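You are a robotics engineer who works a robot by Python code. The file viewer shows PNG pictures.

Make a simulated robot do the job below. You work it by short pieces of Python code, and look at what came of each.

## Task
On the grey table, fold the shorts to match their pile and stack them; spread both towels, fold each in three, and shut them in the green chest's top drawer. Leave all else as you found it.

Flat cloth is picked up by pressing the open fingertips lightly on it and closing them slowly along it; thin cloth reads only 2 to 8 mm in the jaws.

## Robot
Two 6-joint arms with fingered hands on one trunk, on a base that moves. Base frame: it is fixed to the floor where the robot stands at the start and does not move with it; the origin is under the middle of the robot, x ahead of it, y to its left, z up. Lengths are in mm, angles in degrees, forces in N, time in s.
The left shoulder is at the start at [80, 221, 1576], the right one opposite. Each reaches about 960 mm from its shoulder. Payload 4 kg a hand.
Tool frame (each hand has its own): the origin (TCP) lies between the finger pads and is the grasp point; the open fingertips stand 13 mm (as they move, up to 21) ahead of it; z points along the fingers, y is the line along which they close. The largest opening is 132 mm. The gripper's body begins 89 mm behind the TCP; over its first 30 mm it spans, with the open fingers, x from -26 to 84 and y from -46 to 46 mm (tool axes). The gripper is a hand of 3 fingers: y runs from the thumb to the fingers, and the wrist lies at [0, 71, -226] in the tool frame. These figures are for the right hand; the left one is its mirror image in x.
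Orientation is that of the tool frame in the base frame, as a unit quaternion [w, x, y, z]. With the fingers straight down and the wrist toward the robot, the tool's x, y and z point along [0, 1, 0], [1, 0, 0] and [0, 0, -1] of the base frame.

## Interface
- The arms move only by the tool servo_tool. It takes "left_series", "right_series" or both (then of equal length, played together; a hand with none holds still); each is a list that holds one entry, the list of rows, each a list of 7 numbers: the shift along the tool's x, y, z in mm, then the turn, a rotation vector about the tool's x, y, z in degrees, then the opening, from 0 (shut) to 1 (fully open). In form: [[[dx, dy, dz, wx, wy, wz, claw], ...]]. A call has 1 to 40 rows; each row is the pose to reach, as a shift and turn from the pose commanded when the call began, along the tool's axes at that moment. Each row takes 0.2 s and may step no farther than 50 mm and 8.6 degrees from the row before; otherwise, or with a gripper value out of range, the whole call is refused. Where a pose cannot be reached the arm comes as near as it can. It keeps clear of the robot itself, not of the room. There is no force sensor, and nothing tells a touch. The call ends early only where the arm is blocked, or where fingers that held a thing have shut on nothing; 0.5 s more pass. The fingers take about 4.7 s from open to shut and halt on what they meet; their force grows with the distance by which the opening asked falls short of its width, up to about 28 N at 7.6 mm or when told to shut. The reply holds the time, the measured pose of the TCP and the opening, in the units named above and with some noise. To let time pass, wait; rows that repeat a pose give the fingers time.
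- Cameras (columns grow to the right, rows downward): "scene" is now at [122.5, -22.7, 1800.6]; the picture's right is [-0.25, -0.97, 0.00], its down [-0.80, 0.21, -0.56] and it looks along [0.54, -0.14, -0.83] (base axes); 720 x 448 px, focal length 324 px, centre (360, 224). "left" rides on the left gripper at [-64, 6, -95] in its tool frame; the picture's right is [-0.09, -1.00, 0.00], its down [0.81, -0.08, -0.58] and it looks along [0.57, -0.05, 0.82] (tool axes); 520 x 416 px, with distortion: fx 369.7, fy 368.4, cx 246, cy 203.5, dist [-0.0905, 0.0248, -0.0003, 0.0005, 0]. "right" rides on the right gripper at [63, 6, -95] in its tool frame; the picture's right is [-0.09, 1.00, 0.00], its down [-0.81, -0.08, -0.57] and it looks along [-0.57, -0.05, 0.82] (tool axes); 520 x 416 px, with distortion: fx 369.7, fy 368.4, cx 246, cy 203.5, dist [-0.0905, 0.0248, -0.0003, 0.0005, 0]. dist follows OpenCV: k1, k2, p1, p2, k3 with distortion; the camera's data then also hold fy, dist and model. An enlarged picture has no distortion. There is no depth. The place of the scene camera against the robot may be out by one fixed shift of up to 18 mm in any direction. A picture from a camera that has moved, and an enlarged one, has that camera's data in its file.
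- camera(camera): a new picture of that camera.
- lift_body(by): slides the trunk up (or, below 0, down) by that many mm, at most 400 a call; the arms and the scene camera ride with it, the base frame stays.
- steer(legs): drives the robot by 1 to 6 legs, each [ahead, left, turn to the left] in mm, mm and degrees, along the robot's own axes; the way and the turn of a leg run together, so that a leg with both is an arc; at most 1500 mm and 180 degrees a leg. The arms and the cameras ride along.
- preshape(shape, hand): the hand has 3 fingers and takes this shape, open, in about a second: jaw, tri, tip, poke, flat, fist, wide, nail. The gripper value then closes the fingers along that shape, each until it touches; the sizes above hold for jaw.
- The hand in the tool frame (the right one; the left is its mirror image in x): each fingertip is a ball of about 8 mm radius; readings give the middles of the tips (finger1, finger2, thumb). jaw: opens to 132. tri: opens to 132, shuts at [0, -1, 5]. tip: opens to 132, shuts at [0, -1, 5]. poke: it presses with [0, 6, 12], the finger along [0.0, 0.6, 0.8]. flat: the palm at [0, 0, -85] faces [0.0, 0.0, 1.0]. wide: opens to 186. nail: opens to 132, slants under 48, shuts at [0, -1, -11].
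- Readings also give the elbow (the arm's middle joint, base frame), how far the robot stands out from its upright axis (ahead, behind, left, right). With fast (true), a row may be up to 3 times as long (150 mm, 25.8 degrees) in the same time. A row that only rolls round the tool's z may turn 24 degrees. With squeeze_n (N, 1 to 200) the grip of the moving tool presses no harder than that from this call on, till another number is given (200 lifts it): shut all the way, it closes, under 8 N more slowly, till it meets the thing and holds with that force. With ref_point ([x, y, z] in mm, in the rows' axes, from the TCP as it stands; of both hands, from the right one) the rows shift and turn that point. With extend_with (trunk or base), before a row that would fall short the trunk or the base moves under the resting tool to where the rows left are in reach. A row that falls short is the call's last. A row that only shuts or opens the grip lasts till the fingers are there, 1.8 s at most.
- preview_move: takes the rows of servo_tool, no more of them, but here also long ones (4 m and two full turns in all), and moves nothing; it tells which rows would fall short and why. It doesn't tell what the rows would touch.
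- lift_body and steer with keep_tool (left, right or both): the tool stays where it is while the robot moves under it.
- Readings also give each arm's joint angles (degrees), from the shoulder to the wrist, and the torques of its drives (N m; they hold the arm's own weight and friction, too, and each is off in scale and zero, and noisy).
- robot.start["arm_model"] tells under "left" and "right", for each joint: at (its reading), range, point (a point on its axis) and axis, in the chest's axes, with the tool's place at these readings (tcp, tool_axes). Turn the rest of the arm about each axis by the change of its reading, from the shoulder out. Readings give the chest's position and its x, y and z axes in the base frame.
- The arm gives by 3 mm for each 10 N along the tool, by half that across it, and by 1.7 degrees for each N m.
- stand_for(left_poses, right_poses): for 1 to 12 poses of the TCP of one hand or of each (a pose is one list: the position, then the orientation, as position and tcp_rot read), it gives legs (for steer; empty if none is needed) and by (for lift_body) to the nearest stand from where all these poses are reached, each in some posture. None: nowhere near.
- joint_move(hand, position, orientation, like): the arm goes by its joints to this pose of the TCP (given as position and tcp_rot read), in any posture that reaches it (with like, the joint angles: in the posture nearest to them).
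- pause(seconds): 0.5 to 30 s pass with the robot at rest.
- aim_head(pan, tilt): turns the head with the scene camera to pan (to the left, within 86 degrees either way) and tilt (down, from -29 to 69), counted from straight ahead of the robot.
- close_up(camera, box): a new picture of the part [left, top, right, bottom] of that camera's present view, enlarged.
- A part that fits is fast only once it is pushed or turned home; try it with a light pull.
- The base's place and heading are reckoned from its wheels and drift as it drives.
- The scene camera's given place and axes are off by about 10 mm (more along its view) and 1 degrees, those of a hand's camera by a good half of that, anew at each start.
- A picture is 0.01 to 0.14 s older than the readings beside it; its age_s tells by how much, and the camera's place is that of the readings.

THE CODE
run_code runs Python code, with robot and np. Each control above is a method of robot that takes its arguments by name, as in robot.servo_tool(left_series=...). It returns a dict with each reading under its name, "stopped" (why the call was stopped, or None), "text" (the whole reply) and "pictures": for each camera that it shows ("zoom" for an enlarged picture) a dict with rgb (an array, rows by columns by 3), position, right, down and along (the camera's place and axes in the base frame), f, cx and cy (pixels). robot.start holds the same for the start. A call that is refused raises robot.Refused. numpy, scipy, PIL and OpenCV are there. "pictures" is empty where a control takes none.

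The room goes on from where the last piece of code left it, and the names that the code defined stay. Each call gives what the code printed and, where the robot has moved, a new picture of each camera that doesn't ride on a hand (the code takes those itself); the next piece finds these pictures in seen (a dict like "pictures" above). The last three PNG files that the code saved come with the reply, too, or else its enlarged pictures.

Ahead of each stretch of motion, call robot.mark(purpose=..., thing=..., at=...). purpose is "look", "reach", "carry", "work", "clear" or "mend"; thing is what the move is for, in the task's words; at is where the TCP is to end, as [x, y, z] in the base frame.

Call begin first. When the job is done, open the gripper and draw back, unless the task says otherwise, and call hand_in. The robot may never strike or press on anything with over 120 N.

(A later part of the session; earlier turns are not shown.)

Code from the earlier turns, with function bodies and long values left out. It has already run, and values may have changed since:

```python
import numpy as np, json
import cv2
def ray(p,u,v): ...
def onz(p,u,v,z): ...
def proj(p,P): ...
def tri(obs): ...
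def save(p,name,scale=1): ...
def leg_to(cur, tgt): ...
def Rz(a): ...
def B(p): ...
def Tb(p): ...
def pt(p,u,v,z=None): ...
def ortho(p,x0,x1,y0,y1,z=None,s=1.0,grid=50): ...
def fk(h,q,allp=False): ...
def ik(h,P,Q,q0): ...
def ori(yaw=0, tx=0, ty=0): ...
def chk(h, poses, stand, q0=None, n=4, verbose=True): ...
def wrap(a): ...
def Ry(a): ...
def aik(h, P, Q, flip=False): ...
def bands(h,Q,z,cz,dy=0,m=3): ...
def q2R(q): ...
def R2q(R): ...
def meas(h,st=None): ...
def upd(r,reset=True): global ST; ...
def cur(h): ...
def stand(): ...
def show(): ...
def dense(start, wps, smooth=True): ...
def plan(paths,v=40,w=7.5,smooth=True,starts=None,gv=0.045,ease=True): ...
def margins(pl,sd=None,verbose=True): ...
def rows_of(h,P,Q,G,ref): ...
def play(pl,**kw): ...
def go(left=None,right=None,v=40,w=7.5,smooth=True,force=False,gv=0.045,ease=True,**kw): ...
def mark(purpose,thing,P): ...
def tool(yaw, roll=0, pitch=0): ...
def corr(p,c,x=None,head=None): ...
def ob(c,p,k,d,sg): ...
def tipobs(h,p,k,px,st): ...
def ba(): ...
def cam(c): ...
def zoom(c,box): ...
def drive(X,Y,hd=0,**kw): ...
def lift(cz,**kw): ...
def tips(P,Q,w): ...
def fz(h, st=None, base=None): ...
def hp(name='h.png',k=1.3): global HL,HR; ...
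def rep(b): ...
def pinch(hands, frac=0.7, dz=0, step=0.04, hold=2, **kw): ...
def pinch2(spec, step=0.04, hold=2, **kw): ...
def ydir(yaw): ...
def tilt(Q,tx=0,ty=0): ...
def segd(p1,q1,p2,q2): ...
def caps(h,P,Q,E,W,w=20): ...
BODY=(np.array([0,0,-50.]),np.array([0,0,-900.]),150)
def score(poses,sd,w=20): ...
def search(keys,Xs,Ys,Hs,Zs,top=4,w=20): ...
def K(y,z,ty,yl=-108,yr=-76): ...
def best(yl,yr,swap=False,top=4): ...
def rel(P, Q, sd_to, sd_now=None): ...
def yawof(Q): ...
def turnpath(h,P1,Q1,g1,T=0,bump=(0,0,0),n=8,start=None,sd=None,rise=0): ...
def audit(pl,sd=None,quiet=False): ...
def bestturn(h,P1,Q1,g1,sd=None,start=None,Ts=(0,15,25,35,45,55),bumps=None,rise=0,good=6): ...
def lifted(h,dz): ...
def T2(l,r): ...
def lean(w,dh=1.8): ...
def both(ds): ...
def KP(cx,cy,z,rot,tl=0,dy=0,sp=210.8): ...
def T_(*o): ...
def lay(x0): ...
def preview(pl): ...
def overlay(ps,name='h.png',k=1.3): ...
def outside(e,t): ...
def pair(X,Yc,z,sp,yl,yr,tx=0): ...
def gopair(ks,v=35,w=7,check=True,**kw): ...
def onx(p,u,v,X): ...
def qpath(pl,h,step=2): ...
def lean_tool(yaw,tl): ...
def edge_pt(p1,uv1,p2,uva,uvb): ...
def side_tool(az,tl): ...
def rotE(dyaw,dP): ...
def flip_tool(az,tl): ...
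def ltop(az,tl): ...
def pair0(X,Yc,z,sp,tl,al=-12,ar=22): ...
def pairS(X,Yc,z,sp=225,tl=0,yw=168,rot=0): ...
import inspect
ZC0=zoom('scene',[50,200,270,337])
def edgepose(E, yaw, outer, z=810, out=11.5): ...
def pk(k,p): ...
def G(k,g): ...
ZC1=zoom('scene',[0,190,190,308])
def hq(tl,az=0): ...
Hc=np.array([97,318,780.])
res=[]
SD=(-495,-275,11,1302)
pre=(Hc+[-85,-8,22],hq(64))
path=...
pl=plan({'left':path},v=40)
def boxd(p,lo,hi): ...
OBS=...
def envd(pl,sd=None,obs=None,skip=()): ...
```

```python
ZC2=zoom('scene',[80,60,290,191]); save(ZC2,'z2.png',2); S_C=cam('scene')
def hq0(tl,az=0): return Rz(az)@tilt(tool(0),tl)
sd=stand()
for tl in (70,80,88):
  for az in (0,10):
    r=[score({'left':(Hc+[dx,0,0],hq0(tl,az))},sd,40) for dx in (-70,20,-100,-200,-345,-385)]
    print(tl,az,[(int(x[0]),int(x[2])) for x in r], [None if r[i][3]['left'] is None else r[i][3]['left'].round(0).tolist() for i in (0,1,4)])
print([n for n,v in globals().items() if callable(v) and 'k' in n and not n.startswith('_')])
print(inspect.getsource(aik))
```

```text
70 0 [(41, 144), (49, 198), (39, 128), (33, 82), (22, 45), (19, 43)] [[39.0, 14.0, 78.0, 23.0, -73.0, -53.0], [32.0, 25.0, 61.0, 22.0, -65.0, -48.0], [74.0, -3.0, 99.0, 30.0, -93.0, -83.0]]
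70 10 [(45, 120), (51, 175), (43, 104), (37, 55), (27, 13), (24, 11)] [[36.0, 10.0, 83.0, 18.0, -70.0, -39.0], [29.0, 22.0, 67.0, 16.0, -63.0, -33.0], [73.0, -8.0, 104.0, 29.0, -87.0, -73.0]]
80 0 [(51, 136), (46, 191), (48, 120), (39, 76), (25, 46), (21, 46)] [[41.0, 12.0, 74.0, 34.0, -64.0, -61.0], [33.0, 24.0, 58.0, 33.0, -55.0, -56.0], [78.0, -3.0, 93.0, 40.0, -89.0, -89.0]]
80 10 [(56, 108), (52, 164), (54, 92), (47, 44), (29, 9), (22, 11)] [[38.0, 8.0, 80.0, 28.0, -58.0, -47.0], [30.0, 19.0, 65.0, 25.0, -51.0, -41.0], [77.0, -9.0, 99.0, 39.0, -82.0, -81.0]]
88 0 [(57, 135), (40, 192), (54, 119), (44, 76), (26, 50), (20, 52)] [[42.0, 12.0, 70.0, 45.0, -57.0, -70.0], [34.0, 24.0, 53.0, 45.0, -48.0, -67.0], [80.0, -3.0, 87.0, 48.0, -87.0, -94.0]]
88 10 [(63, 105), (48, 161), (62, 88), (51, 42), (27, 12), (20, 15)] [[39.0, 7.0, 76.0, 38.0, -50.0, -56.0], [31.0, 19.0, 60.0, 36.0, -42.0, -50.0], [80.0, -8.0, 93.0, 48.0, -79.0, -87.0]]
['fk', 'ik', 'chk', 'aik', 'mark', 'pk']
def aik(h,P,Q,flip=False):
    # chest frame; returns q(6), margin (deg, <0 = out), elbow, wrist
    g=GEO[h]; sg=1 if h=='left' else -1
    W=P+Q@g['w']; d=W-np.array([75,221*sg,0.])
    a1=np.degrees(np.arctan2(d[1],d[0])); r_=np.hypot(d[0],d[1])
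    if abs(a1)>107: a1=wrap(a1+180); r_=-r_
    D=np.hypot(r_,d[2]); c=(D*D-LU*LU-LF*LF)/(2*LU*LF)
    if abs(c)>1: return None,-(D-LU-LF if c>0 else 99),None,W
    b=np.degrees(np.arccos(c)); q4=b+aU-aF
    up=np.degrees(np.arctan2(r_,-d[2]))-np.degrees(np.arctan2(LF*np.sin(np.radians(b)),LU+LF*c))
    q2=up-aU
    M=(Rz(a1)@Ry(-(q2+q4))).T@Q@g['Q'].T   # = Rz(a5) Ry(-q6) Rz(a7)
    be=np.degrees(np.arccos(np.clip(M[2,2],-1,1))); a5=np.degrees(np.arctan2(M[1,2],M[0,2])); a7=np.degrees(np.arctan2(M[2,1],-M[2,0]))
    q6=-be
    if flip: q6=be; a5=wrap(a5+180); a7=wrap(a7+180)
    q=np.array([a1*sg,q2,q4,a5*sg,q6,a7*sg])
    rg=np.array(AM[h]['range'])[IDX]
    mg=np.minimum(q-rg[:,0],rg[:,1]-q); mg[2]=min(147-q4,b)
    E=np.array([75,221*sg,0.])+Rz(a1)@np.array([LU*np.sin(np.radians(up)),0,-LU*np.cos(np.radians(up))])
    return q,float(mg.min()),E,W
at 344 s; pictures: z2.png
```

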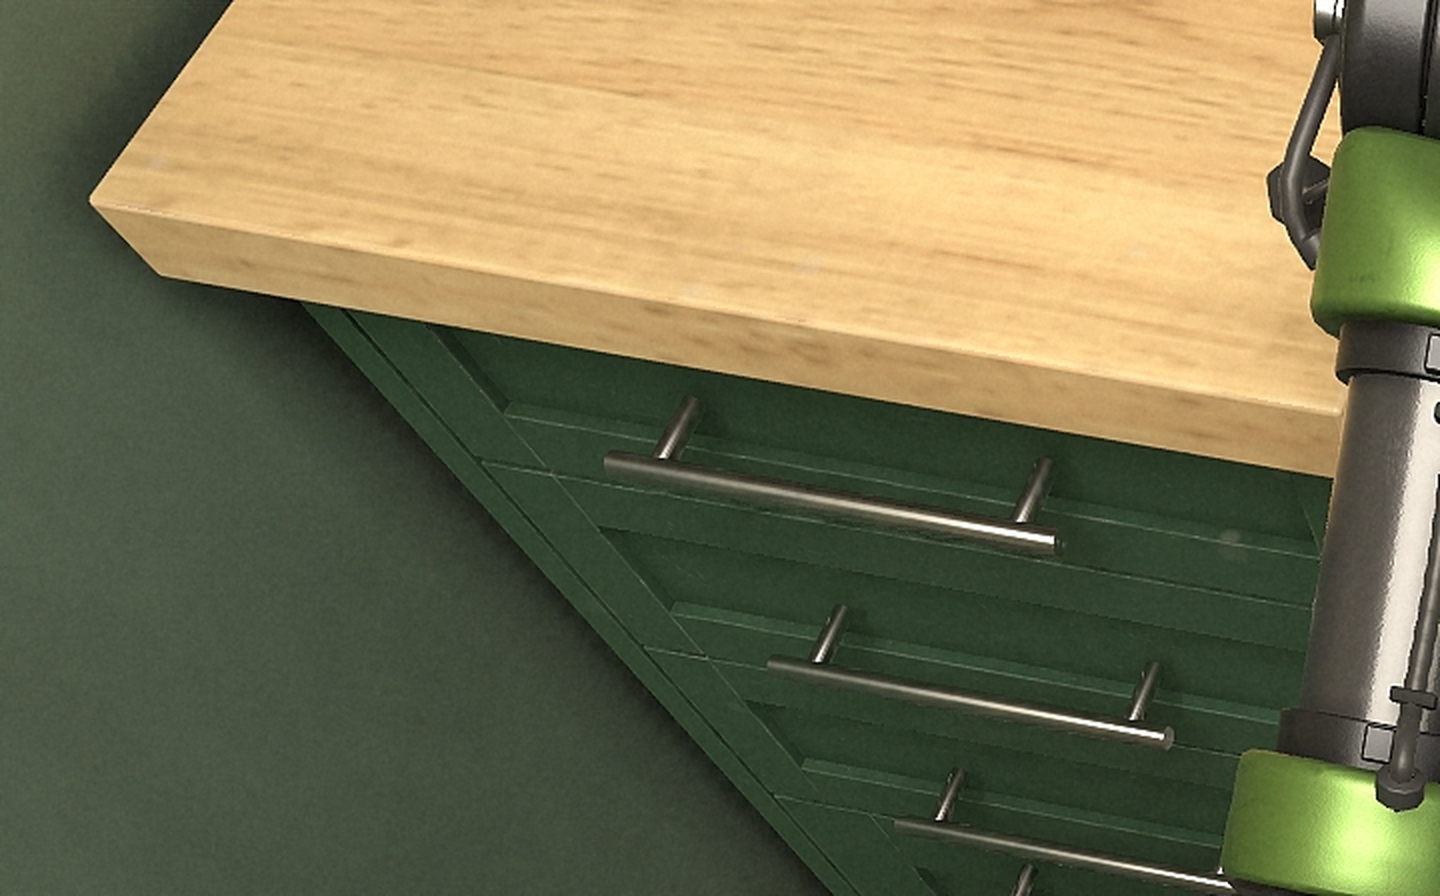

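```python
pts={'top front right':((1157,285),(1127,284),(1340,414)),'h1 right':((944,358),(872,417),(1060,542)),'h1 left':((548,355),(240,413),(607,461)),
'h2 right':((1061,439),(1136,549),(1167,738)),'h2 left':((711,436),(597,545),(770,662)),'h2 postR base':((1039,375),(1108,453),(1153,665)),'h2 postL base':((762,373),(689,451),(841,609))}
for n,(a,b,c) in pts.items(): print(n,T_((ZC1,b[0]/2,b[1]/2),(ZC2,c[0]/2,c[1]/2)),T_((ZC0,a[0]/2,a[1]/2),(ZC1,b[0]/2,b[1]/2),(ZC2,c[0]/2,c[1]/2)))
print('front left',T_((ZC0,37,138),(ZC2,45,100)))
pre=(Hc+[-80,-6,12],hq0(82))
st=(np.array([40,-10,905.]),Rz(20)@cur('left')[1],0.33)
for T in (0,15):
  for b in [(0,0,0),(-50,0,30),(-80,0,40),(-60,-30,50)]:
    wp=turnpath('left',*pre,0.33,T,b,n=8); pl=plan({'left':wp},v=40,w=8); print(T,b); audit(pl); envd(pl)
```

```text
top front right (array([ 89.5,  49.7, 916.6]), [0.8, 0.8]) (array([ 83.5,  46.4, 923.1]), [3.9, 3.6, 0.7])
h1 right (array([ 92.2, 197.4, 807.2]), [0.6, 0.6]) (array([ 87.1, 194.6, 812.7]), [4.8, 3.5, 1.5])
h1 left (array([ 94. , 394. , 812.3]), [1.0, 1.0]) (array([ 89.3, 391.2, 816.6]), [5.4, 3.6, 2.2])
h2 right (array([ 92.3, 198.6, 663.6]), [0.9, 0.9]) (array([ 86.9, 195.4, 670.9]), [5.0, 3.7, 1.6])
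h2 left (array([ 93.9, 393.3, 671.4]), [0.9, 0.9]) (array([ 88.3, 388.7, 678.3]), [5.4, 3.9, 1.8])
h2 postR base (array([129.8, 217.8, 664.8]), [0.9, 0.9]) (array([124.1, 214.3, 672.3]), [4.7, 3.7, 1.5])
h2 postL base (array([131.9, 375.1, 666.8]), [0.9, 0.9]) (array([126.7, 371.8, 672.7]), [5.4, 3.7, 2.0])
front left (array([ 83.2, 523.1, 937.9]), [4.0, 4.0])
0 (0, 0, 0)
24 rows: joint 15.2@0 arms 79@0 body 70@13 lowest housing 764
{'top': (-13, 'left', 7, 8), 'body': (-2, 'left', 5, 10), 'table': (38, 'left', 6, 8), 'wall': (201, 'left', 23, 3)}
0 (-50, 0, 30)
24 rows: joint 15.0@0 arms 80@0 body 49@13 lowest housing 764
{'top': (-11, 'left', 4, 10), 'body': (27, 'left', 4, 10), 'table': (59, 'left', 5, 8), 'wall': (201, 'left', 23, 3)}
0 (-80, 0, 40)
24 rows: joint 15.0@0 arms 80@0 body 35@13 lowest housing 764
{'top': (-11, 'left', 4, 10), 'body': (37, 'left', 3, 10), 'table': (66, 'left', 5, 8), 'wall': (201, 'left', 23, 3)}
0 (-60, -30, 50)
24 rows: joint 15.1@0 arms 78@0 body 39@14 lowest housing 764
{'top': (-7, 'left', 5, 10), 'body': (45, 'left', 4, 10), 'table': (67, 'left', 0, 8), 'wall': (201, 'left', 23, 3)}
15 (0, 0, 0)
25 rows: joint 15.0@0 arms 79@0 body 44@13 lowest housing 764
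{'top': (-12, 'left', 8, 8), 'body': (1, 'left', 6, 10), 'table': (36, 'left', 6, 8), 'wall': (201, 'left', 24, 3)}
15 (-50, 0, 30)
25 rows: joint 14.9@0 arms 79@0 body 23@14 lowest housing 764
{'top': (-11, 'left', 5, 10), 'body': (29, 'left', 4, 10), 'table': (57, 'left', 6, 8), 'wall': (201, 'left', 24, 3)}
15 (-80, 0, 40)
25 rows: joint 14.8@0 arms 80@0 body 10@14 lowest housing 764
{'top': (-9, 'left', 4, 10), 'body': (40, 'left', 3, 10), 'table': (63, 'left', 5, 8), 'wall': (201, 'left', 24, 3)}
15 (-60, -30, 50)
25 rows: joint 15.0@0 arms 78@0 body 16@15 lowest housing 764
{'top': (-5, 'left', 5, 10), 'body': (46, 'left', 4, 10), 'table': (66, 'left', 0, 8), 'wall': (201, 'left', 24, 3)}
at 344 s; pictures: none, as the robot has not moved
```

```python
Hc=np.array([93,298,803.])
OBS['top']=((84,40,870),(700,560,930)); OBS['body']=((125,55,0),(700,560,880))
pre=(Hc+[-110,-12,18],hq0(82))
wp=turnpath('left',*pre,0.33,0,(0,0,0),n=8)
Ps=[(95,-30,902),(45,-22,912),(0,10,918),(-28,60,915),(-42,120,900),(-45,180,875),(-36,240,845),pre[0]]
path=[(np.array(p,float),w_[1],0.33) for p,w_ in zip(Ps,wp)]
pl=plan({'left':path},v=40,w=8); o=audit(pl); e=envd(pl); margins(pl)
if o[:,0].min()>5 and min(v[0] for v in e.values())>12:
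    mark('reach',"green chest's top drawer",pre[0])
    play(pl); show(); HL1=cam('left'); save(HL1,'h.png',2)
```

```text
24 rows: joint 15.1@12 arms 71@1 body 11@16 lowest housing 793
{'top': (25, 'left', 4, 10), 'body': (59, 'left', 2, 10), 'table': (67, 'left', 0, 8), 'wall': (227, 'left', 23, 3)}
left 24 rows; min margin 15.1 at row 12 [-34.4  80.5 911.5] [  0.  -9. 132. -32. -85. -75.] end q [ 44.   3.  92.  35. -71. -59.] 
left [-17.4 285.7 821.7] z-ax [0.99, 0.01, -0.14] y-ax [0.14, 0.0, 0.99] w 42.2 dev [-0.4 -0.3  0.7] q [43.7, 2.8, 0.0, 92.6, 34.9, -71.2, -58.4] tq [-1.22, 7.44, 0.32, 7.89, 0.73, 0.1, -0.17]
right [ 172.9 -250.6  894.2] z-ax [0.09, 0.01, -1.0] y-ax [-1.0, 0.05, -0.09] w 42.6 dev None q [-15.1, 26.0, 0.0, 92.8, -19.5, -77.9, -154.2] tq [0.39, 12.35, -0.12, 4.63, -0.19, 0.48, 0.13]
stand [-501.5 -271.7   10.6 1302.5] t 350.0 stopped None
at 350 s; pictures: scene, h.png
```

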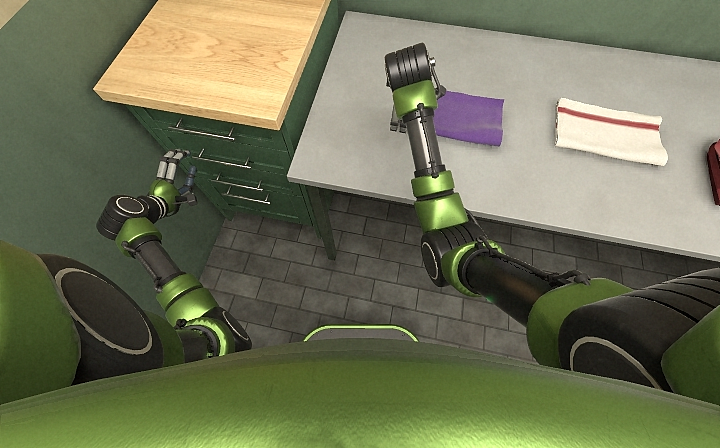

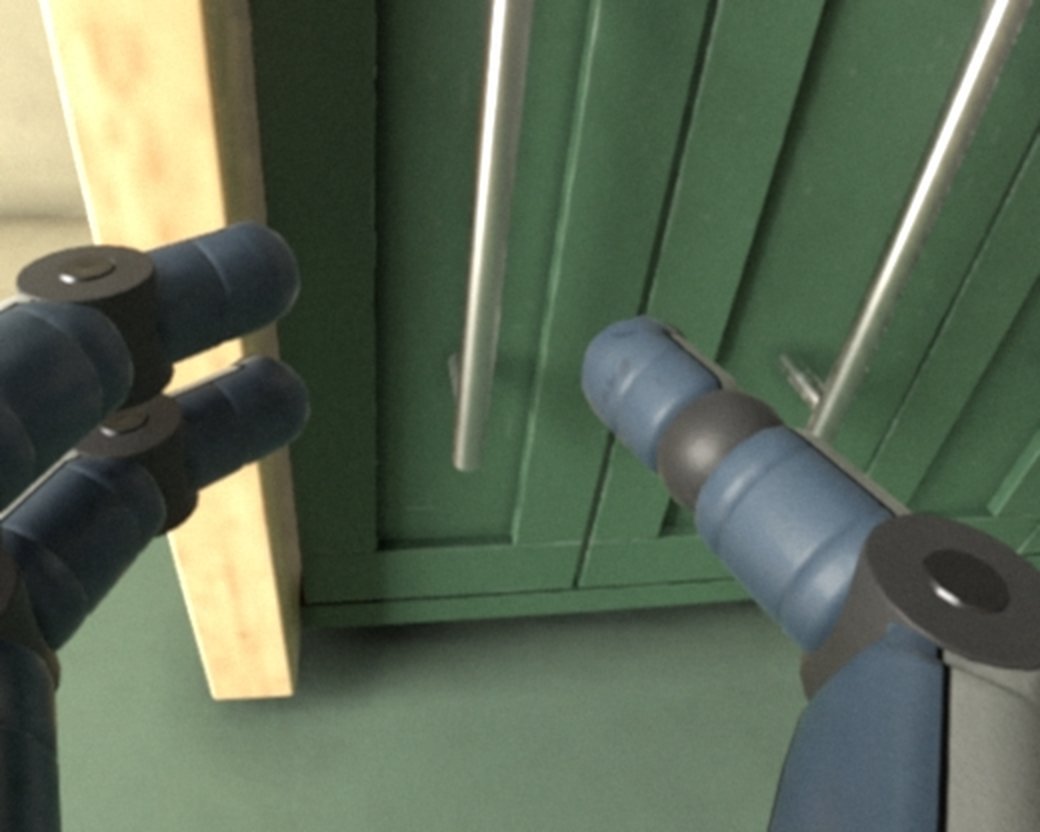

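```python
ZC3=zoom('scene',[80,60,290,191]); save(ZC3,'z2.png',2)
print('h1 left end',T_((HL1,233.5,233),(ZC2,303.5,230.5)))
print('h1 postL base',T_((HL1,227.5,180),(ZC2,346.5,200)))
print('top FL upper',T_((HL1,107,349),(ZC2,45,100)),'lower',T_((HL1,146.5,347.5),(ZC2,80,137)))
print('h2 postL base',T_((HL1,393,180),(ZC2,420.5,304.5)))
print('drawer1 lower-left',T_((HL1,289,293.5),(ZC2,241,231.5)))
for uv in [(256,2),(247,100),(238,200)]: print(edge_pt(HL1,uv,ZC2,(303.5,230.5),(530,271)))
```

```text
h1 left end (array([104.1, 409.7, 795.4]), [1.8, 1.8])
h1 postL base (array([140.7, 384.7, 797.8]), [1.3, 1.3])
top FL upper (array([103.3, 553.6, 911.1]), [2.8, 2.8]) lower (array([103.3, 554.6, 873.2]), [2.9, 2.9])
h2 postL base (array([143.1, 387.9, 647.7]), [0.0, 0.0])
drawer1 lower-left (array([142.6, 531.8, 722.3]), [2.2, 2.2])
[101.2 248.7 795. ]
[102.7 303.9 794.7]
[104.9 380.9 794.3]
at 350 s; pictures: z2.png
```

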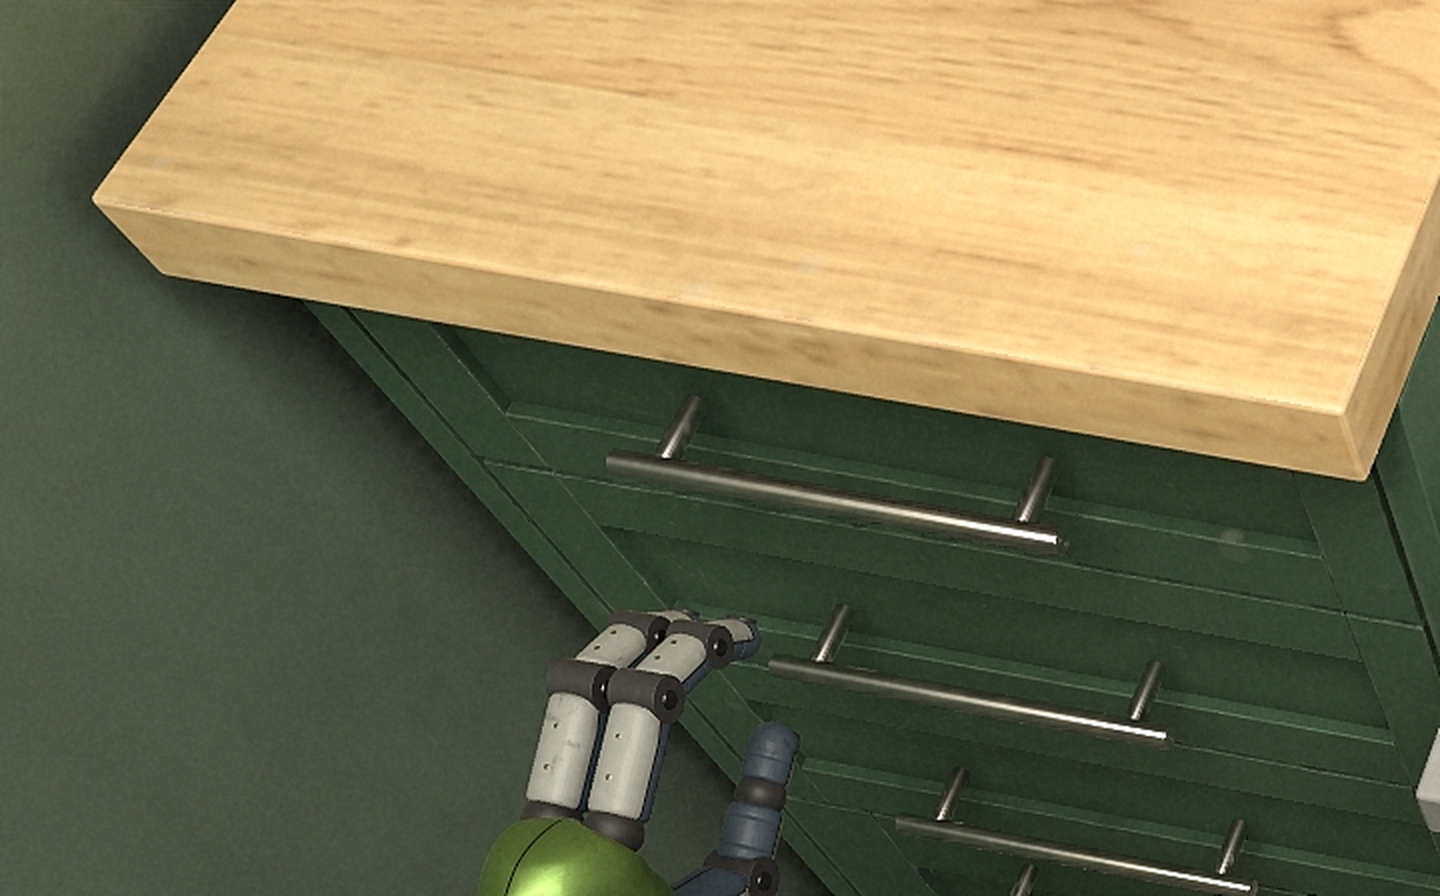

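```python
Hc=np.array([102.5,307,795.])
mark('reach',"green chest's top drawer",Hc+[12,0,-1])
go(left=[(Hc+[-32,-1,3],hq0(85),0.30)],v=30); show(); HL2=cam('left'); 
im=np.ascontiguousarray(HL2['rgb']).copy(); im=cv2.resize(im,None,fx=2,fy=2,interpolation=cv2.INTER_CUBIC)
for p in [(104.1,409.7,795.4),(140.7,384.7,797.8),(102.7,303.9,794.7),(103.5,340,794.5),(103.3,554.6,873.2),(142.6,531.8,722.3),(101.7,270,795)]:
    uv=proj(HL2,B(np.array([p])))[0]*2; cv2.circle(im,(int(uv[0]),int(uv[1])),4,(255,0,0),1)
save(im,'h.png')
```

```text
left [ 70.5 305.6 798.4] z-ax [1.0, 0.0, -0.09] y-ax [0.09, 0.0, 1.0] w 38.8 dev [-0.  -0.4  0.4] q [36.9, 14.3, 0.0, 72.2, 37.8, -58.7, -59.5] tq [-1.29, 10.87, 0.33, 7.28, 0.71, 0.2, -0.18]
right [ 172.9 -250.5  894.3] z-ax [0.09, 0.01, -1.0] y-ax [-1.0, 0.05, -0.09] w 42.6 dev None q [-15.1, 26.0, 0.0, 92.9, -19.5, -77.9, -154.2] tq [0.13, 11.78, -0.2, 4.8, -0.18, 0.42, 0.14]
stand [-501.1 -271.4   10.6 1302.5] t 351.4 stopped None
at 351 s; pictures: scene, h.png
```

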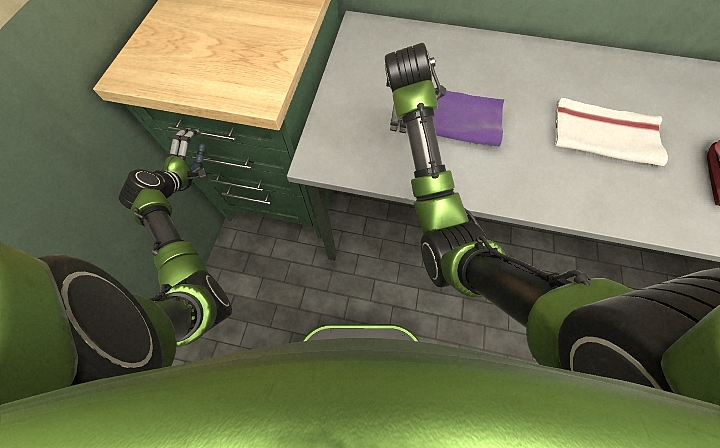

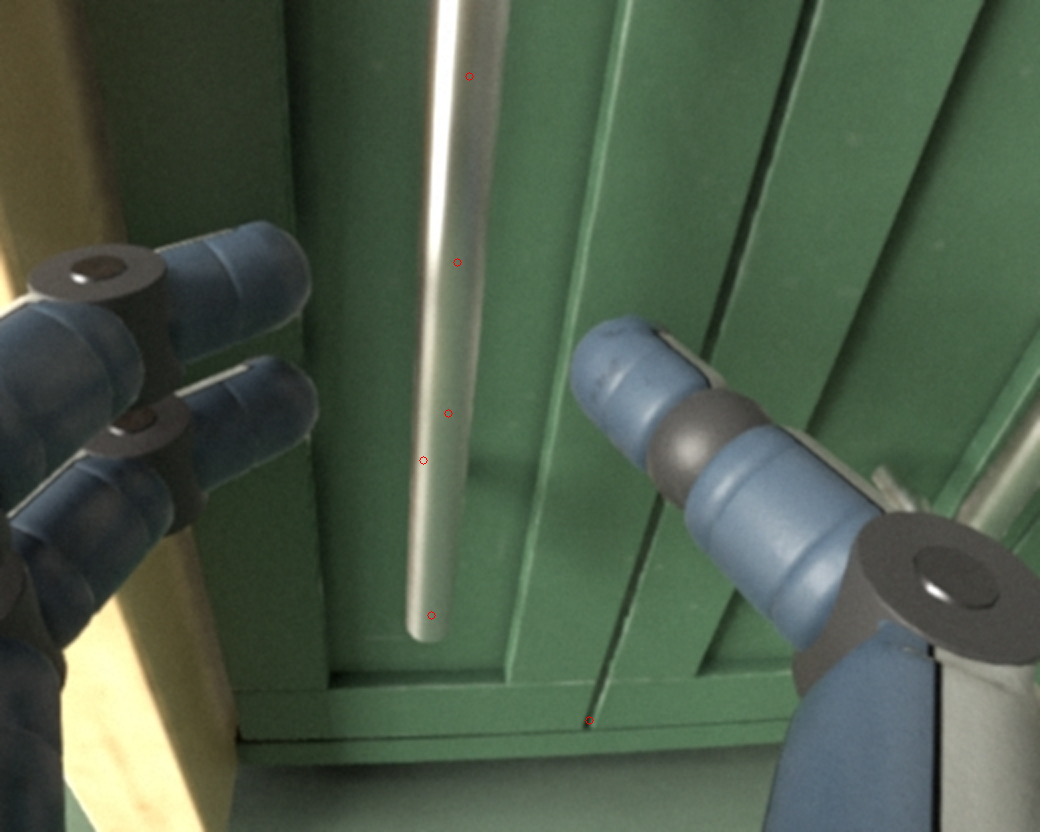

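```python
print('end',T_((HL1,233.5,232),(HL2,213.5,316.5)))
print('drawer LL',T_((HL1,289,293.5),(HL2,293.5,363.5)),'panel corner up',T_((HL1,189,274.5),(HL2,164.5,344)),'low',T_((HL1,256,271),(HL2,252.5,341)))
print('drawer UL',T_((HL1,151,302),(HL2,120,370.5)))
print('h2 post base',T_((HL1,393,180),(HL2,440,237)))
```

```text
end (array([ 91.4, 400.3, 797.5]), [0.4, 0.4])
drawer LL (array([139.4, 531.2, 723.6]), [0.3, 0.3]) panel corner up (array([134.3, 489.5, 829.8]), [0.4, 0.4]) low (array([135.5, 489.6, 764.2]), [0.4, 0.4])
drawer UL (array([139.1, 533.9, 868.7]), [0.7, 0.7])
h2 post base (array([133.6, 382.2, 655. ]), [0.6, 0.6])
at 351 s; pictures: none, as the robot has not moved
```

```python
print('rim',T_((HL1,233.5,235.3),(HL2,213,320.5)))
Pg=np.array([110,306,795.5]); Qg=hq0(86)
mark('reach',"green chest's top drawer",Pg)
go(left=[(Pg+[-12,0,0.5],Qg,0.22),(Pg,Qg,0.17),(Pg,Qg,0.0),(Pg,Qg,0.0)],v=16); show(); HL3=cam('left'); save(HL3,'h.png',2)
```

```text
rim (array([ 90.8, 402.9, 797.6]), [0.2, 0.2])
left [111.  305.7 794. ] z-ax [1.0, -0.0, -0.07] y-ax [0.07, 0.0, 1.0] w 4.9 dev [ 1.  -0.3 -1.5] q [33.7, 19.3, 0.0, 64.0, 38.9, -53.6, -59.6] tq [0.43, 13.88, 0.36, 10.31, 1.47, 0.61, -0.33]
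right [ 173.5 -250.2  893.8] z-ax [0.09, 0.01, -1.0] y-ax [-1.0, 0.05, -0.09] w 42.6 dev None q [-15.1, 25.9, 0.0, 93.1, -19.5, -78.0, -154.3] tq [0.26, 11.85, 0.37, 4.92, -0.26, 0.36, 0.12]
stand [-499.5 -270.5   10.6 1302.4] t 354.4 stopped None
at 354 s; pictures: scene, h.png
```

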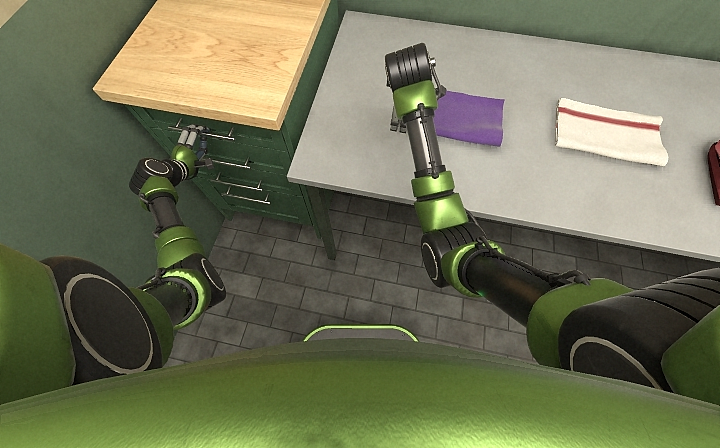

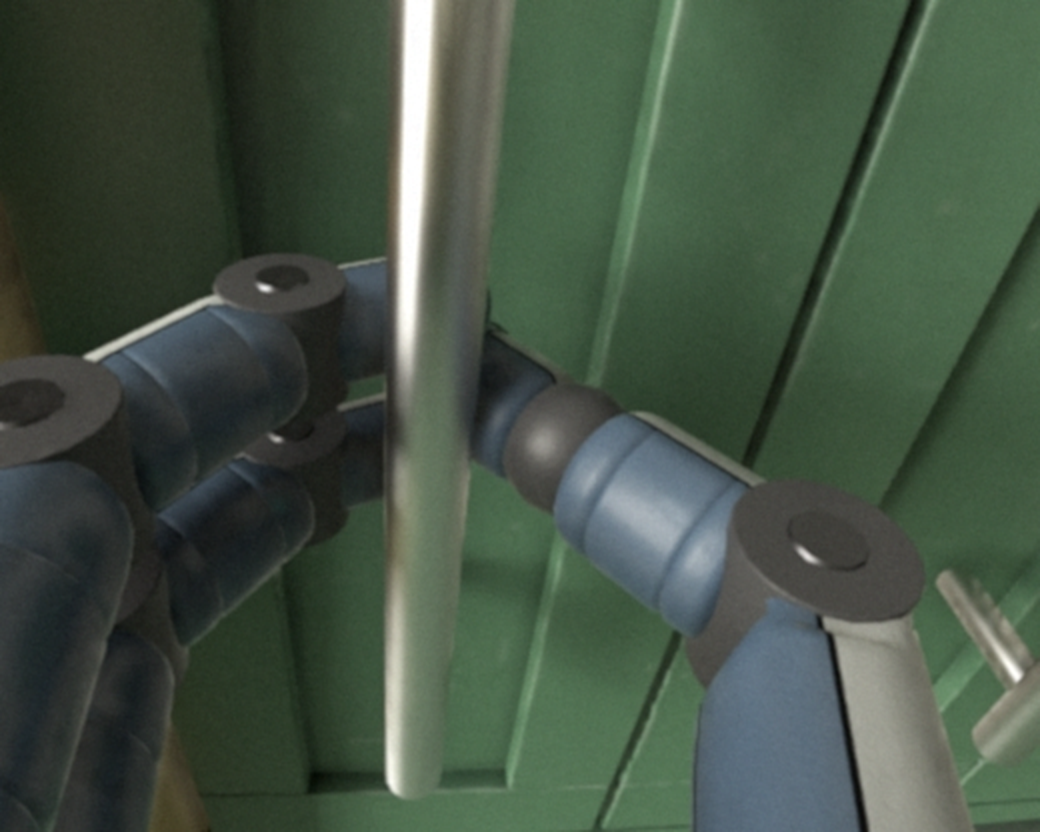

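```python
mark('work',"green chest's top drawer",Pg+[-240,0,0])
ok=go(left=[(Pg+[-25,0,0],Qg,0),(Pg+[-240,1,0],Qg,0)],v=[9,24]); print(ok); show(); HL3=cam('left'); save(HL3,'h.png',1.5)
ZC3=zoom('scene',[60,70,300,250]); save(ZC3,'z2.png',2)
```

```text
True
left [-128.3  307.3  795.2] z-ax [1.0, -0.0, -0.07] y-ax [0.07, -0.0, 1.0] w 0.8 dev [ 1.7  0.3 -0.3] q [61.0, -2.0, 0.0, 91.1, 44.9, -76.1, -77.8] tq [-0.01, 6.32, 0.36, 8.89, 1.62, -0.38, -0.52]
right [ 173.5 -250.2  893.5] z-ax [0.09, 0.01, -1.0] y-ax [-1.0, 0.05, -0.09] w 42.6 dev None q [-15.1, 26.0, 0.0, 92.8, -19.5, -77.9, -154.2] tq [-0.23, 12.61, -0.17, 5.52, -0.27, 0.46, 0.11]
stand [-500.7 -270.7   10.6 1302.5] t 357.8 stopped None
at 358 s; pictures: scene, h.png, z2.png
```

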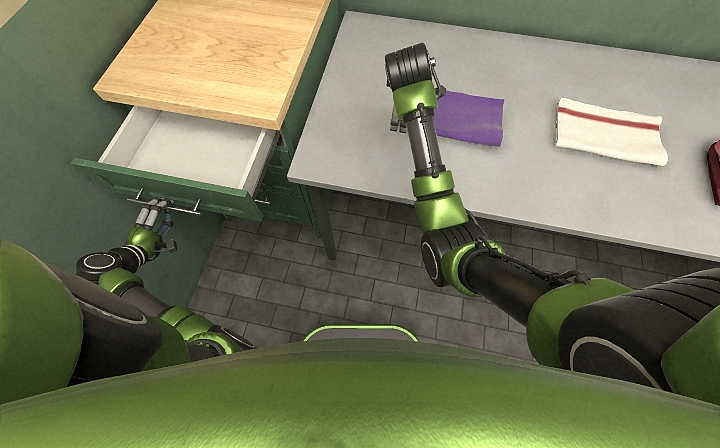

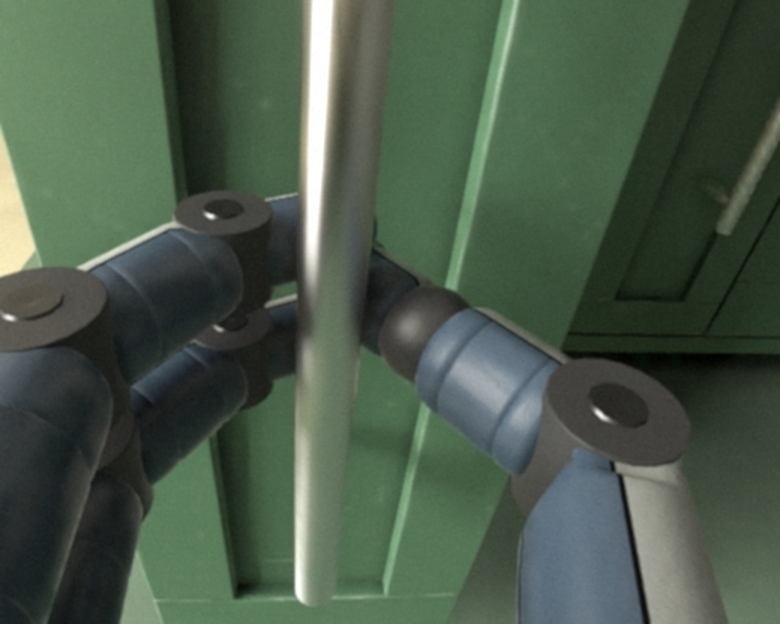

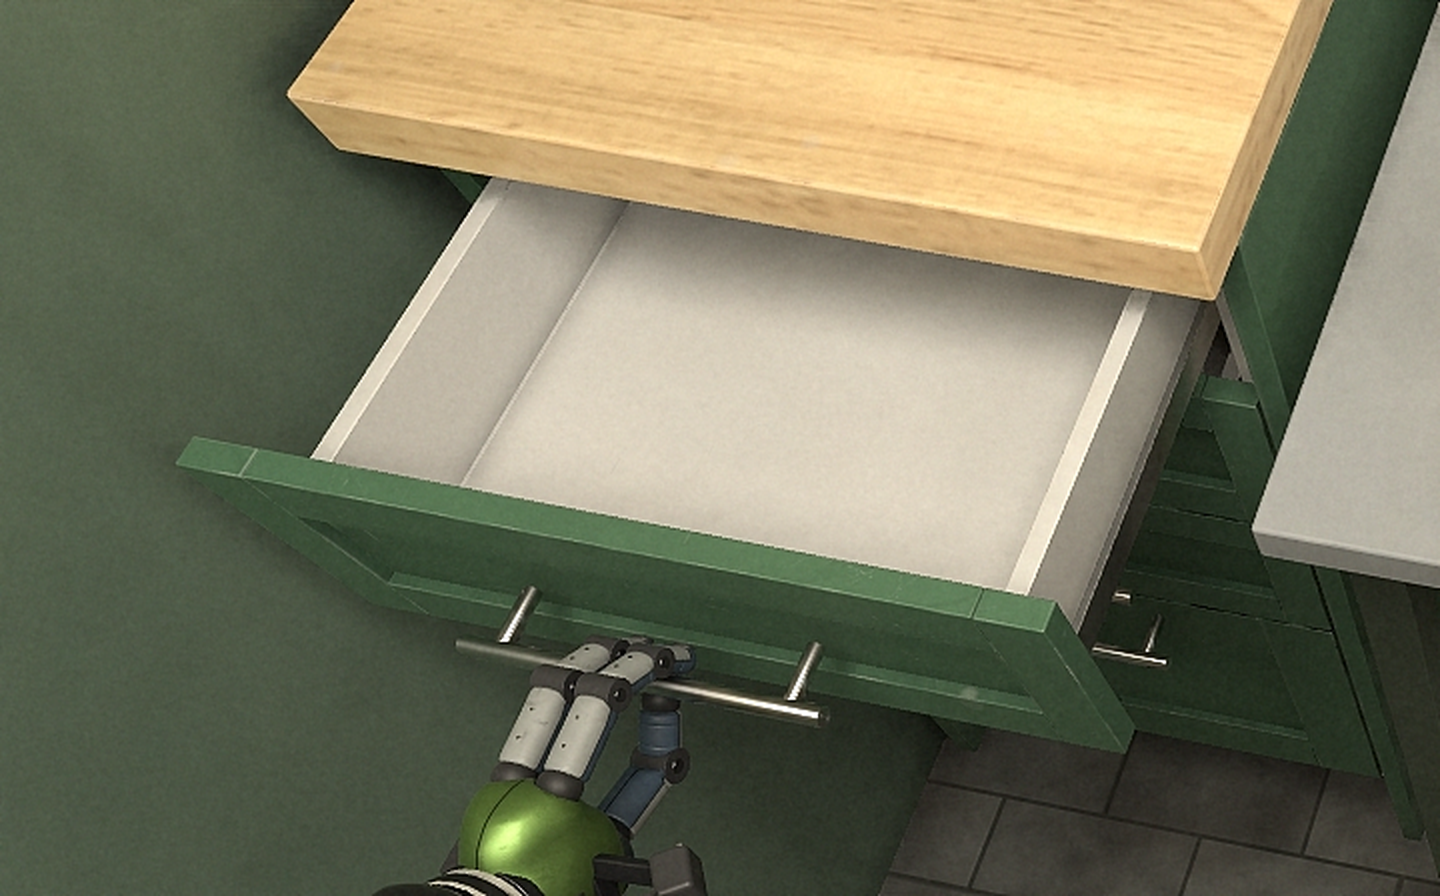

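```python
f=lambda u,v,z:pt(ZC3,u/2,v/2,z).round(0).tolist()
print('front top',[f(*uv,869) for uv in [(177,463),(193,437),(1045,631),(1055,601)]])
for z in (860,845,835,825,810): print(z,'L inner',f(331,461,z),f(510,181,z),'L outer',f(311,457,z),'R inner',f(1006,591,z),f(1132,290,z),'R outer',f(1028,594,z))
for z in (770,760,750,740,730): print(z,'floor L',f(461,486,z),f(629,202,z))
print('chest top',f(288,95,911),f(1199,252,911),f(1214,299,873))
```

```text
front top [[-97.0, 534.0, 869.0], [-81.0, 535.0, 869.0], [-107.0, 78.0, 869.0], [-91.0, 78.0, 869.0]]
860 L inner [-77.0, 469.0, 860.0] [111.0, 464.0, 860.0] L outer [-76.0, 480.0, 860.0] R inner [-85.0, 108.0, 860.0] [102.0, 104.0, 860.0] R outer [-85.0, 97.0, 860.0]
845 L inner [-69.0, 485.0, 845.0] [123.0, 480.0, 845.0] L outer [-69.0, 496.0, 845.0] R inner [-78.0, 116.0, 845.0] [114.0, 112.0, 845.0] R outer [-78.0, 105.0, 845.0]
835 L inner [-64.0, 495.0, 835.0] [131.0, 490.0, 835.0] L outer [-64.0, 507.0, 835.0] R inner [-73.0, 121.0, 835.0] [121.0, 117.0, 835.0] R outer [-73.0, 110.0, 835.0]
825 L inner [-59.0, 506.0, 825.0] [138.0, 501.0, 825.0] L outer [-59.0, 518.0, 825.0] R inner [-68.0, 127.0, 825.0] [129.0, 122.0, 825.0] R outer [-68.0, 115.0, 825.0]
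810 L inner [-52.0, 522.0, 810.0] [150.0, 517.0, 810.0] L outer [-51.0, 534.0, 810.0] R inner [-61.0, 135.0, 810.0] [140.0, 130.0, 810.0] R outer [-61.0, 123.0, 810.0]
770 floor L [-34.0, 483.0, 770.0] [179.0, 479.0, 770.0]
760 floor L [-29.0, 493.0, 760.0] [187.0, 488.0, 760.0]
750 floor L [-24.0, 503.0, 750.0] [194.0, 498.0, 750.0]
740 floor L [-19.0, 512.0, 740.0] [202.0, 508.0, 740.0]
730 floor L [-14.0, 522.0, 730.0] [210.0, 517.0, 730.0]
chest top [105.0, 552.0, 911.0] [93.0, 51.0, 911.0] [95.0, 53.0, 873.0]
at 358 s; pictures: none, as the robot has not moved
```

```python
mark('work',"green chest's top drawer",Pg+[-350,0,0])
pl=plan({'left':[(Pg+[-350,2,0],Qg,0)]},v=12); o=audit(pl)
ok=play(pl); print(ok); show()
ZC4=zoom('scene',[20,80,300,290]); save(ZC4,'z2.png',2)
```

```text
11 rows: joint 17.9@0 arms 306@10 body 35@10 lowest housing 760
True
left [-238.8  308.9  795. ] z-ax [1.0, 0.0, -0.07] y-ax [0.07, 0.0, 1.0] w 0.8 dev [ 1.2  0.9 -0.5] q [78.5, -4.7, 0.0, 93.8, 46.3, -88.6, -90.1] tq [0.12, 5.6, 0.28, 8.49, 1.65, -1.0, -0.67]
right [ 173.  -250.1  894. ] z-ax [0.09, 0.01, -1.0] y-ax [-1.0, 0.05, -0.09] w 42.6 dev None q [-15.0, 26.0, 0.0, 92.8, -19.5, -77.9, -154.2] tq [0.58, 12.88, -0.42, 4.97, -0.17, 0.53, 0.2]
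stand [-501.4 -270.6   10.6 1302.5] t 360.4 stopped None
at 360 s; pictures: scene, z2.png
```

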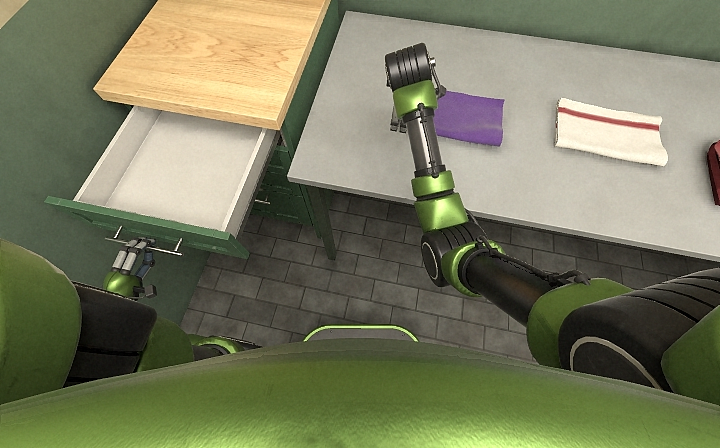

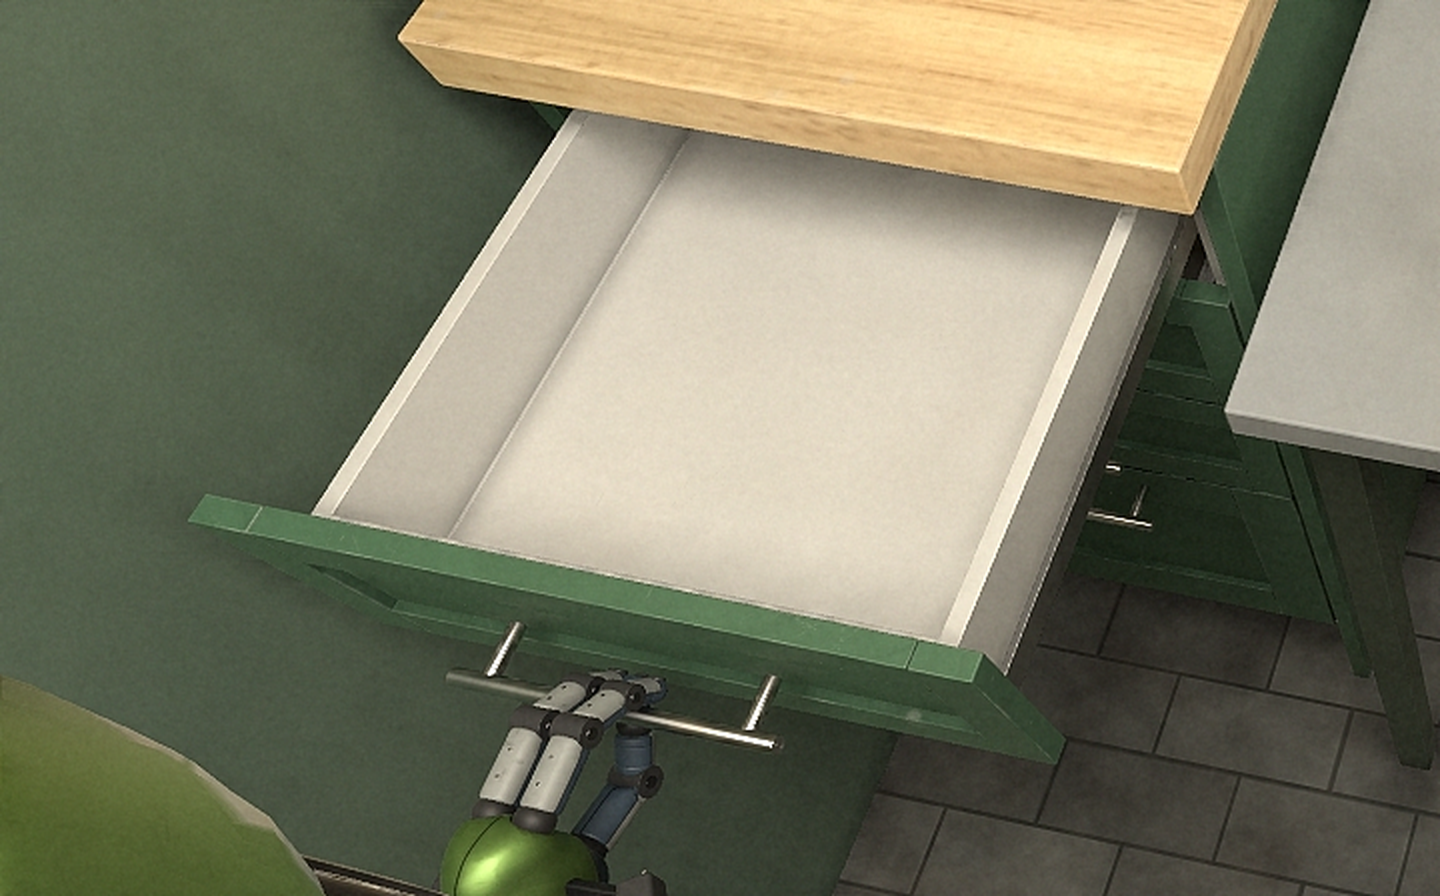

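```python
YD=306
def laykeys(sp=200,yw=165):
    return [pairS(-60,YD,1035,sp,-5,yw),pairS(-135,YD,945,sp,-3,yw),pairS(-75,YD,860,sp,-10,yw),pairS(-20,YD,778,sp,-12,yw)]
for yw in (168,160):
  print('yw',yw)
  search(laykeys(205,yw),(-450,-500,-560,-620),(120,170,215),(0,8,16),(1350,1420,1480,1540),top=6,w=30)
```

```text
yw 168
   (-560, 215, 16, 1480) joint 7.8 arms 52 body 27
   (-560, 215, 8, 1540) joint 9.5 arms 52 body 23
   (-560, 215, 8, 1480) joint 7.5 arms 52 body 23
   (-620, 215, 8, 1480) joint 7.4 arms 52 body 28
   (-500, 215, 16, 1480) joint 8.2 arms 52 body 22
   (-500, 215, 16, 1540) joint 10.3 arms 52 body 22
yw 160
   (-620, 215, 16, 1420) joint 10.9 arms 33 body 32
   (-620, 215, 8, 1420) joint 12.3 arms 33 body 30
   (-620, 215, 8, 1480) joint 14.1 arms 33 body 28
   (-620, 170, 16, 1420) joint 9.0 arms 33 body 32
   (-560, 215, 16, 1480) joint 15.2 arms 33 body 26
   (-620, 170, 8, 1480) joint 8.7 arms 33 body 25
at 360 s; pictures: none, as the robot has not moved
```

```python
SL=(-570,190,10,1480); SP=(-265,-392,0,1480)
for x,z,tl in [(430,1040,0),(460,1040,0),(460,1060,0),(480,1060,0),(460,1060,8),(430,1060,10)]:
    k=pairS(SP[0]+x,SP[1],z,205,tl,164); print(x,z,tl,np.round(score(k,SP,30)[:3]))
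for k in [pairS(350,-392,816,205,-10,164),pairS(345,-392,817,205,-17,164),pairS(300,-392,930,205,-8,164)]: print(np.round(score(k,SP,60)[:3]))
for k in laykeys(205,164)+[pairS(30,YD,790,205,0,164),pairS(20,YD,950,205,0,164)]: print('lay',np.round(score(k,SL,40)[:3]))
# left hand back
P,Q=cur('left'); sd=stand()
tgt=rel(*pairS(335,-392,1010,205,-3,164)['left'],SP,(sd[0],sd[1],sd[2],1480)); tgtR=rel(*pairS(335,-392,1010,205,-3,164)['right'],SP,(sd[0],sd[1],sd[2],1480)); print(tgt[0],tgtR[0])
```

```text
430 1040 0 [19. 42. 27.]
460 1040 0 [23. 42. 29.]
460 1060 0 [21. 42. 30.]
480 1060 0 [22. 42. 34.]
460 1060 8 [18. 42. 27.]
430 1060 10 [13. 42. 25.]
[ 32.  42. 116.]
[ 28.  42. 140.]
[24. 42. 67.]
lay [ 8. 42. 44.]
lay [13. 42. 22.]
lay [14. 42. 36.]
lay [19. 42. 77.]
lay [25. 42. 77.]
lay [13. 42. 61.]
[  69.4  -59.1 1010. ] [ 107.2 -260.6 1010. ]
at 360 s; pictures: none, as the robot has not moved
```

```python
P,Q=cur('left')
mark('clear',"green chest's top drawer",P+[-45,0,0])
go(left=[(P+[0,0,0],Q,0.16),(P+[-12,0,0],Q,0.26),(P+[-46,0,0],Q,0.33)],v=22); show()
kH=pairS(345,-392,905,205,-4,164,rot=-3)
mark('reach','purple towel',kH['right'][0])
lift(1480); sd=stand()
tL=rel(*kH['left'],SP); tR=rel(*kH['right'],SP); print(tL[0],tR[0])
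best=None
for T in (0,15,30):
  for b in [(0,0,60),(40,0,60),(60,20,70),(0,-30,70)]:
    wl=turnpath('left',*tL,0.45,T,b,n=8); wr=turnpath('right',*tR,0.45,0,(0,0,0),n=8)
    pl=plan({'left':wl,'right':wr},v=42,w=8); print(T,b); o=audit(pl); e=envd(pl,obs={**OBS,'drawer':((-265,78,720),(140,535,872))})
```

```text
left [-286.6  307.4  796. ] z-ax [1.0, 0.0, -0.07] y-ax [0.07, 0.0, 1.0] w 42.2 dev [-0.6 -0.6  0.5] q [86.2, -4.4, 0.0, 93.6, 45.9, -94.3, -95.3] tq [-0.57, 5.86, 0.31, 6.62, 0.92, -0.32, -0.26]
right [ 173.  -250.5  894.2] z-ax [0.09, 0.01, -1.0] y-ax [-1.0, 0.05, -0.09] w 42.6 dev None q [-15.1, 26.1, 0.0, 92.7, -19.5, -77.8, -154.2] tq [-0.08, 12.73, -0.4, 4.98, -0.32, 0.48, 0.16]
stand [-502.2 -271.8   10.6 1302.5] t 363.5 stopped None
lift None [-501.7 -271.4   10.6 1480.3]
[ 84.2 -57.3 905.3] [ 111.4 -260.5  905.3]
0 (0, 0, 60)
24 rows: joint 18.1@0 arms 42@23 body -70@6 lowest housing 942
{'top': (23, 'left', 19, 10), 'body': (75, 'left', 21, 10), 'table': (83, 'right', 23, 8), 'wall': (213, 'left', 0, 3), 'drawer': (62, 'left', 0, 10)}
0 (40, 0, 60)
24 rows: joint 18.1@0 arms 42@23 body -56@5 lowest housing 942
{'top': (12, 'left', 19, 10), 'body': (69, 'left', 20, 10), 'table': (83, 'right', 23, 8), 'wall': (213, 'left', 0, 3), 'drawer': (61, 'left', 0, 10)}
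0 (60, 20, 70)
24 rows: joint 18.1@0 arms 42@23 body -38@5 lowest housing 942
{'top': (6, 'left', 19, 10), 'body': (64, 'left', 20, 10), 'table': (83, 'right', 23, 8), 'wall': (212, 'left', 0, 3), 'drawer': (61, 'left', 0, 10)}
0 (0, -30, 70)
24 rows: joint 15.6@8 arms 42@23 body -85@5 lowest housing 942
{'top': (33, 'left', 19, 10), 'body': (80, 'left', 21, 10), 'table': (83, 'right', 23, 8), 'wall': (214, 'left', 0, 3), 'drawer': (62, 'left', 0, 10)}
15 (0, 0, 60)
25 rows: joint 18.1@0 arms 42@24 body -96@6 lowest housing 941
{'top': (22, 'left', 20, 10), 'body': (75, 'left', 21, 10), 'table': (83, 'right', 24, 8), 'wall': (214, 'left', 0, 3), 'drawer': (62, 'left', 0, 10)}
15 (40, 0, 60)
25 rows: joint 18.1@0 arms 42@24 body -80@5 lowest housing 941
{'top': (16, 'left', 19, 10), 'body': (70, 'left', 21, 10), 'table': (83, 'right', 24, 8), 'wall': (214, 'left', 0, 3), 'drawer': (60, 'left', 2, 9)}
15 (60, 20, 70)
25 rows: joint 18.1@0 arms 42@24 body -64@5 lowest housing 941
{'top': (11, 'left', 20, 10), 'body': (66, 'left', 21, 10), 'table': (83, 'right', 24, 8), 'wall': (213, 'left', 0, 3), 'drawer': (61, 'left', 0, 10)}
15 (0, -30, 70)
25 rows: joint 18.1@0 arms 42@24 body -109@5 lowest housing 941
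{'top': (33, 'left', 20, 10), 'body': (81, 'left', 22, 10), 'table': (83, 'right', 24, 8), 'wall': (215, 'left', 0, 3), 'drawer': (62, 'left', 0, 10)}
30 (0, 0, 60)
27 rows: joint 18.1@0 arms 42@26 body -114@6 lowest housing 940
{'top': (24, 'left', 21, 10), 'body': (75, 'left', 23, 10), 'table': (83, 'right', 26, 8), 'wall': (214, 'left', 0, 3), 'drawer': (62, 'left', 0, 10)}
30 (40, 0, 60)
26 rows: joint 18.1@0 arms 42@25 body -95@5 lowest housing 940
{'top': (15, 'left', 20, 10), 'body': (72, 'left', 22, 10), 'table': (83, 'right', 25, 8), 'wall': (215, 'left', 0, 3), 'drawer': (58, 'left', 2, 9)}
30 (60, 20, 70)
26 rows: joint 18.1@0 arms 42@25 body -80@5 lowest housing 940
{'top': (12, 'left', 20, 10), 'body': (68, 'left', 22, 10), 'table': (83, 'right', 25, 8), 'wall': (214, 'left', 0, 3), 'drawer': (59, 'left', 2, 9)}
30 (0, -30, 70)
26 rows: joint 18.1@0 arms 42@25 body -123@5 lowest housing 940
{'top': (35, 'left', 20, 10), 'body': (81, 'left', 23, 10), 'table': (83, 'right', 25, 8), 'wall': (216, 'left', 0, 3), 'drawer': (62, 'left', 0, 10)}
at 366 s; pictures: scene
```

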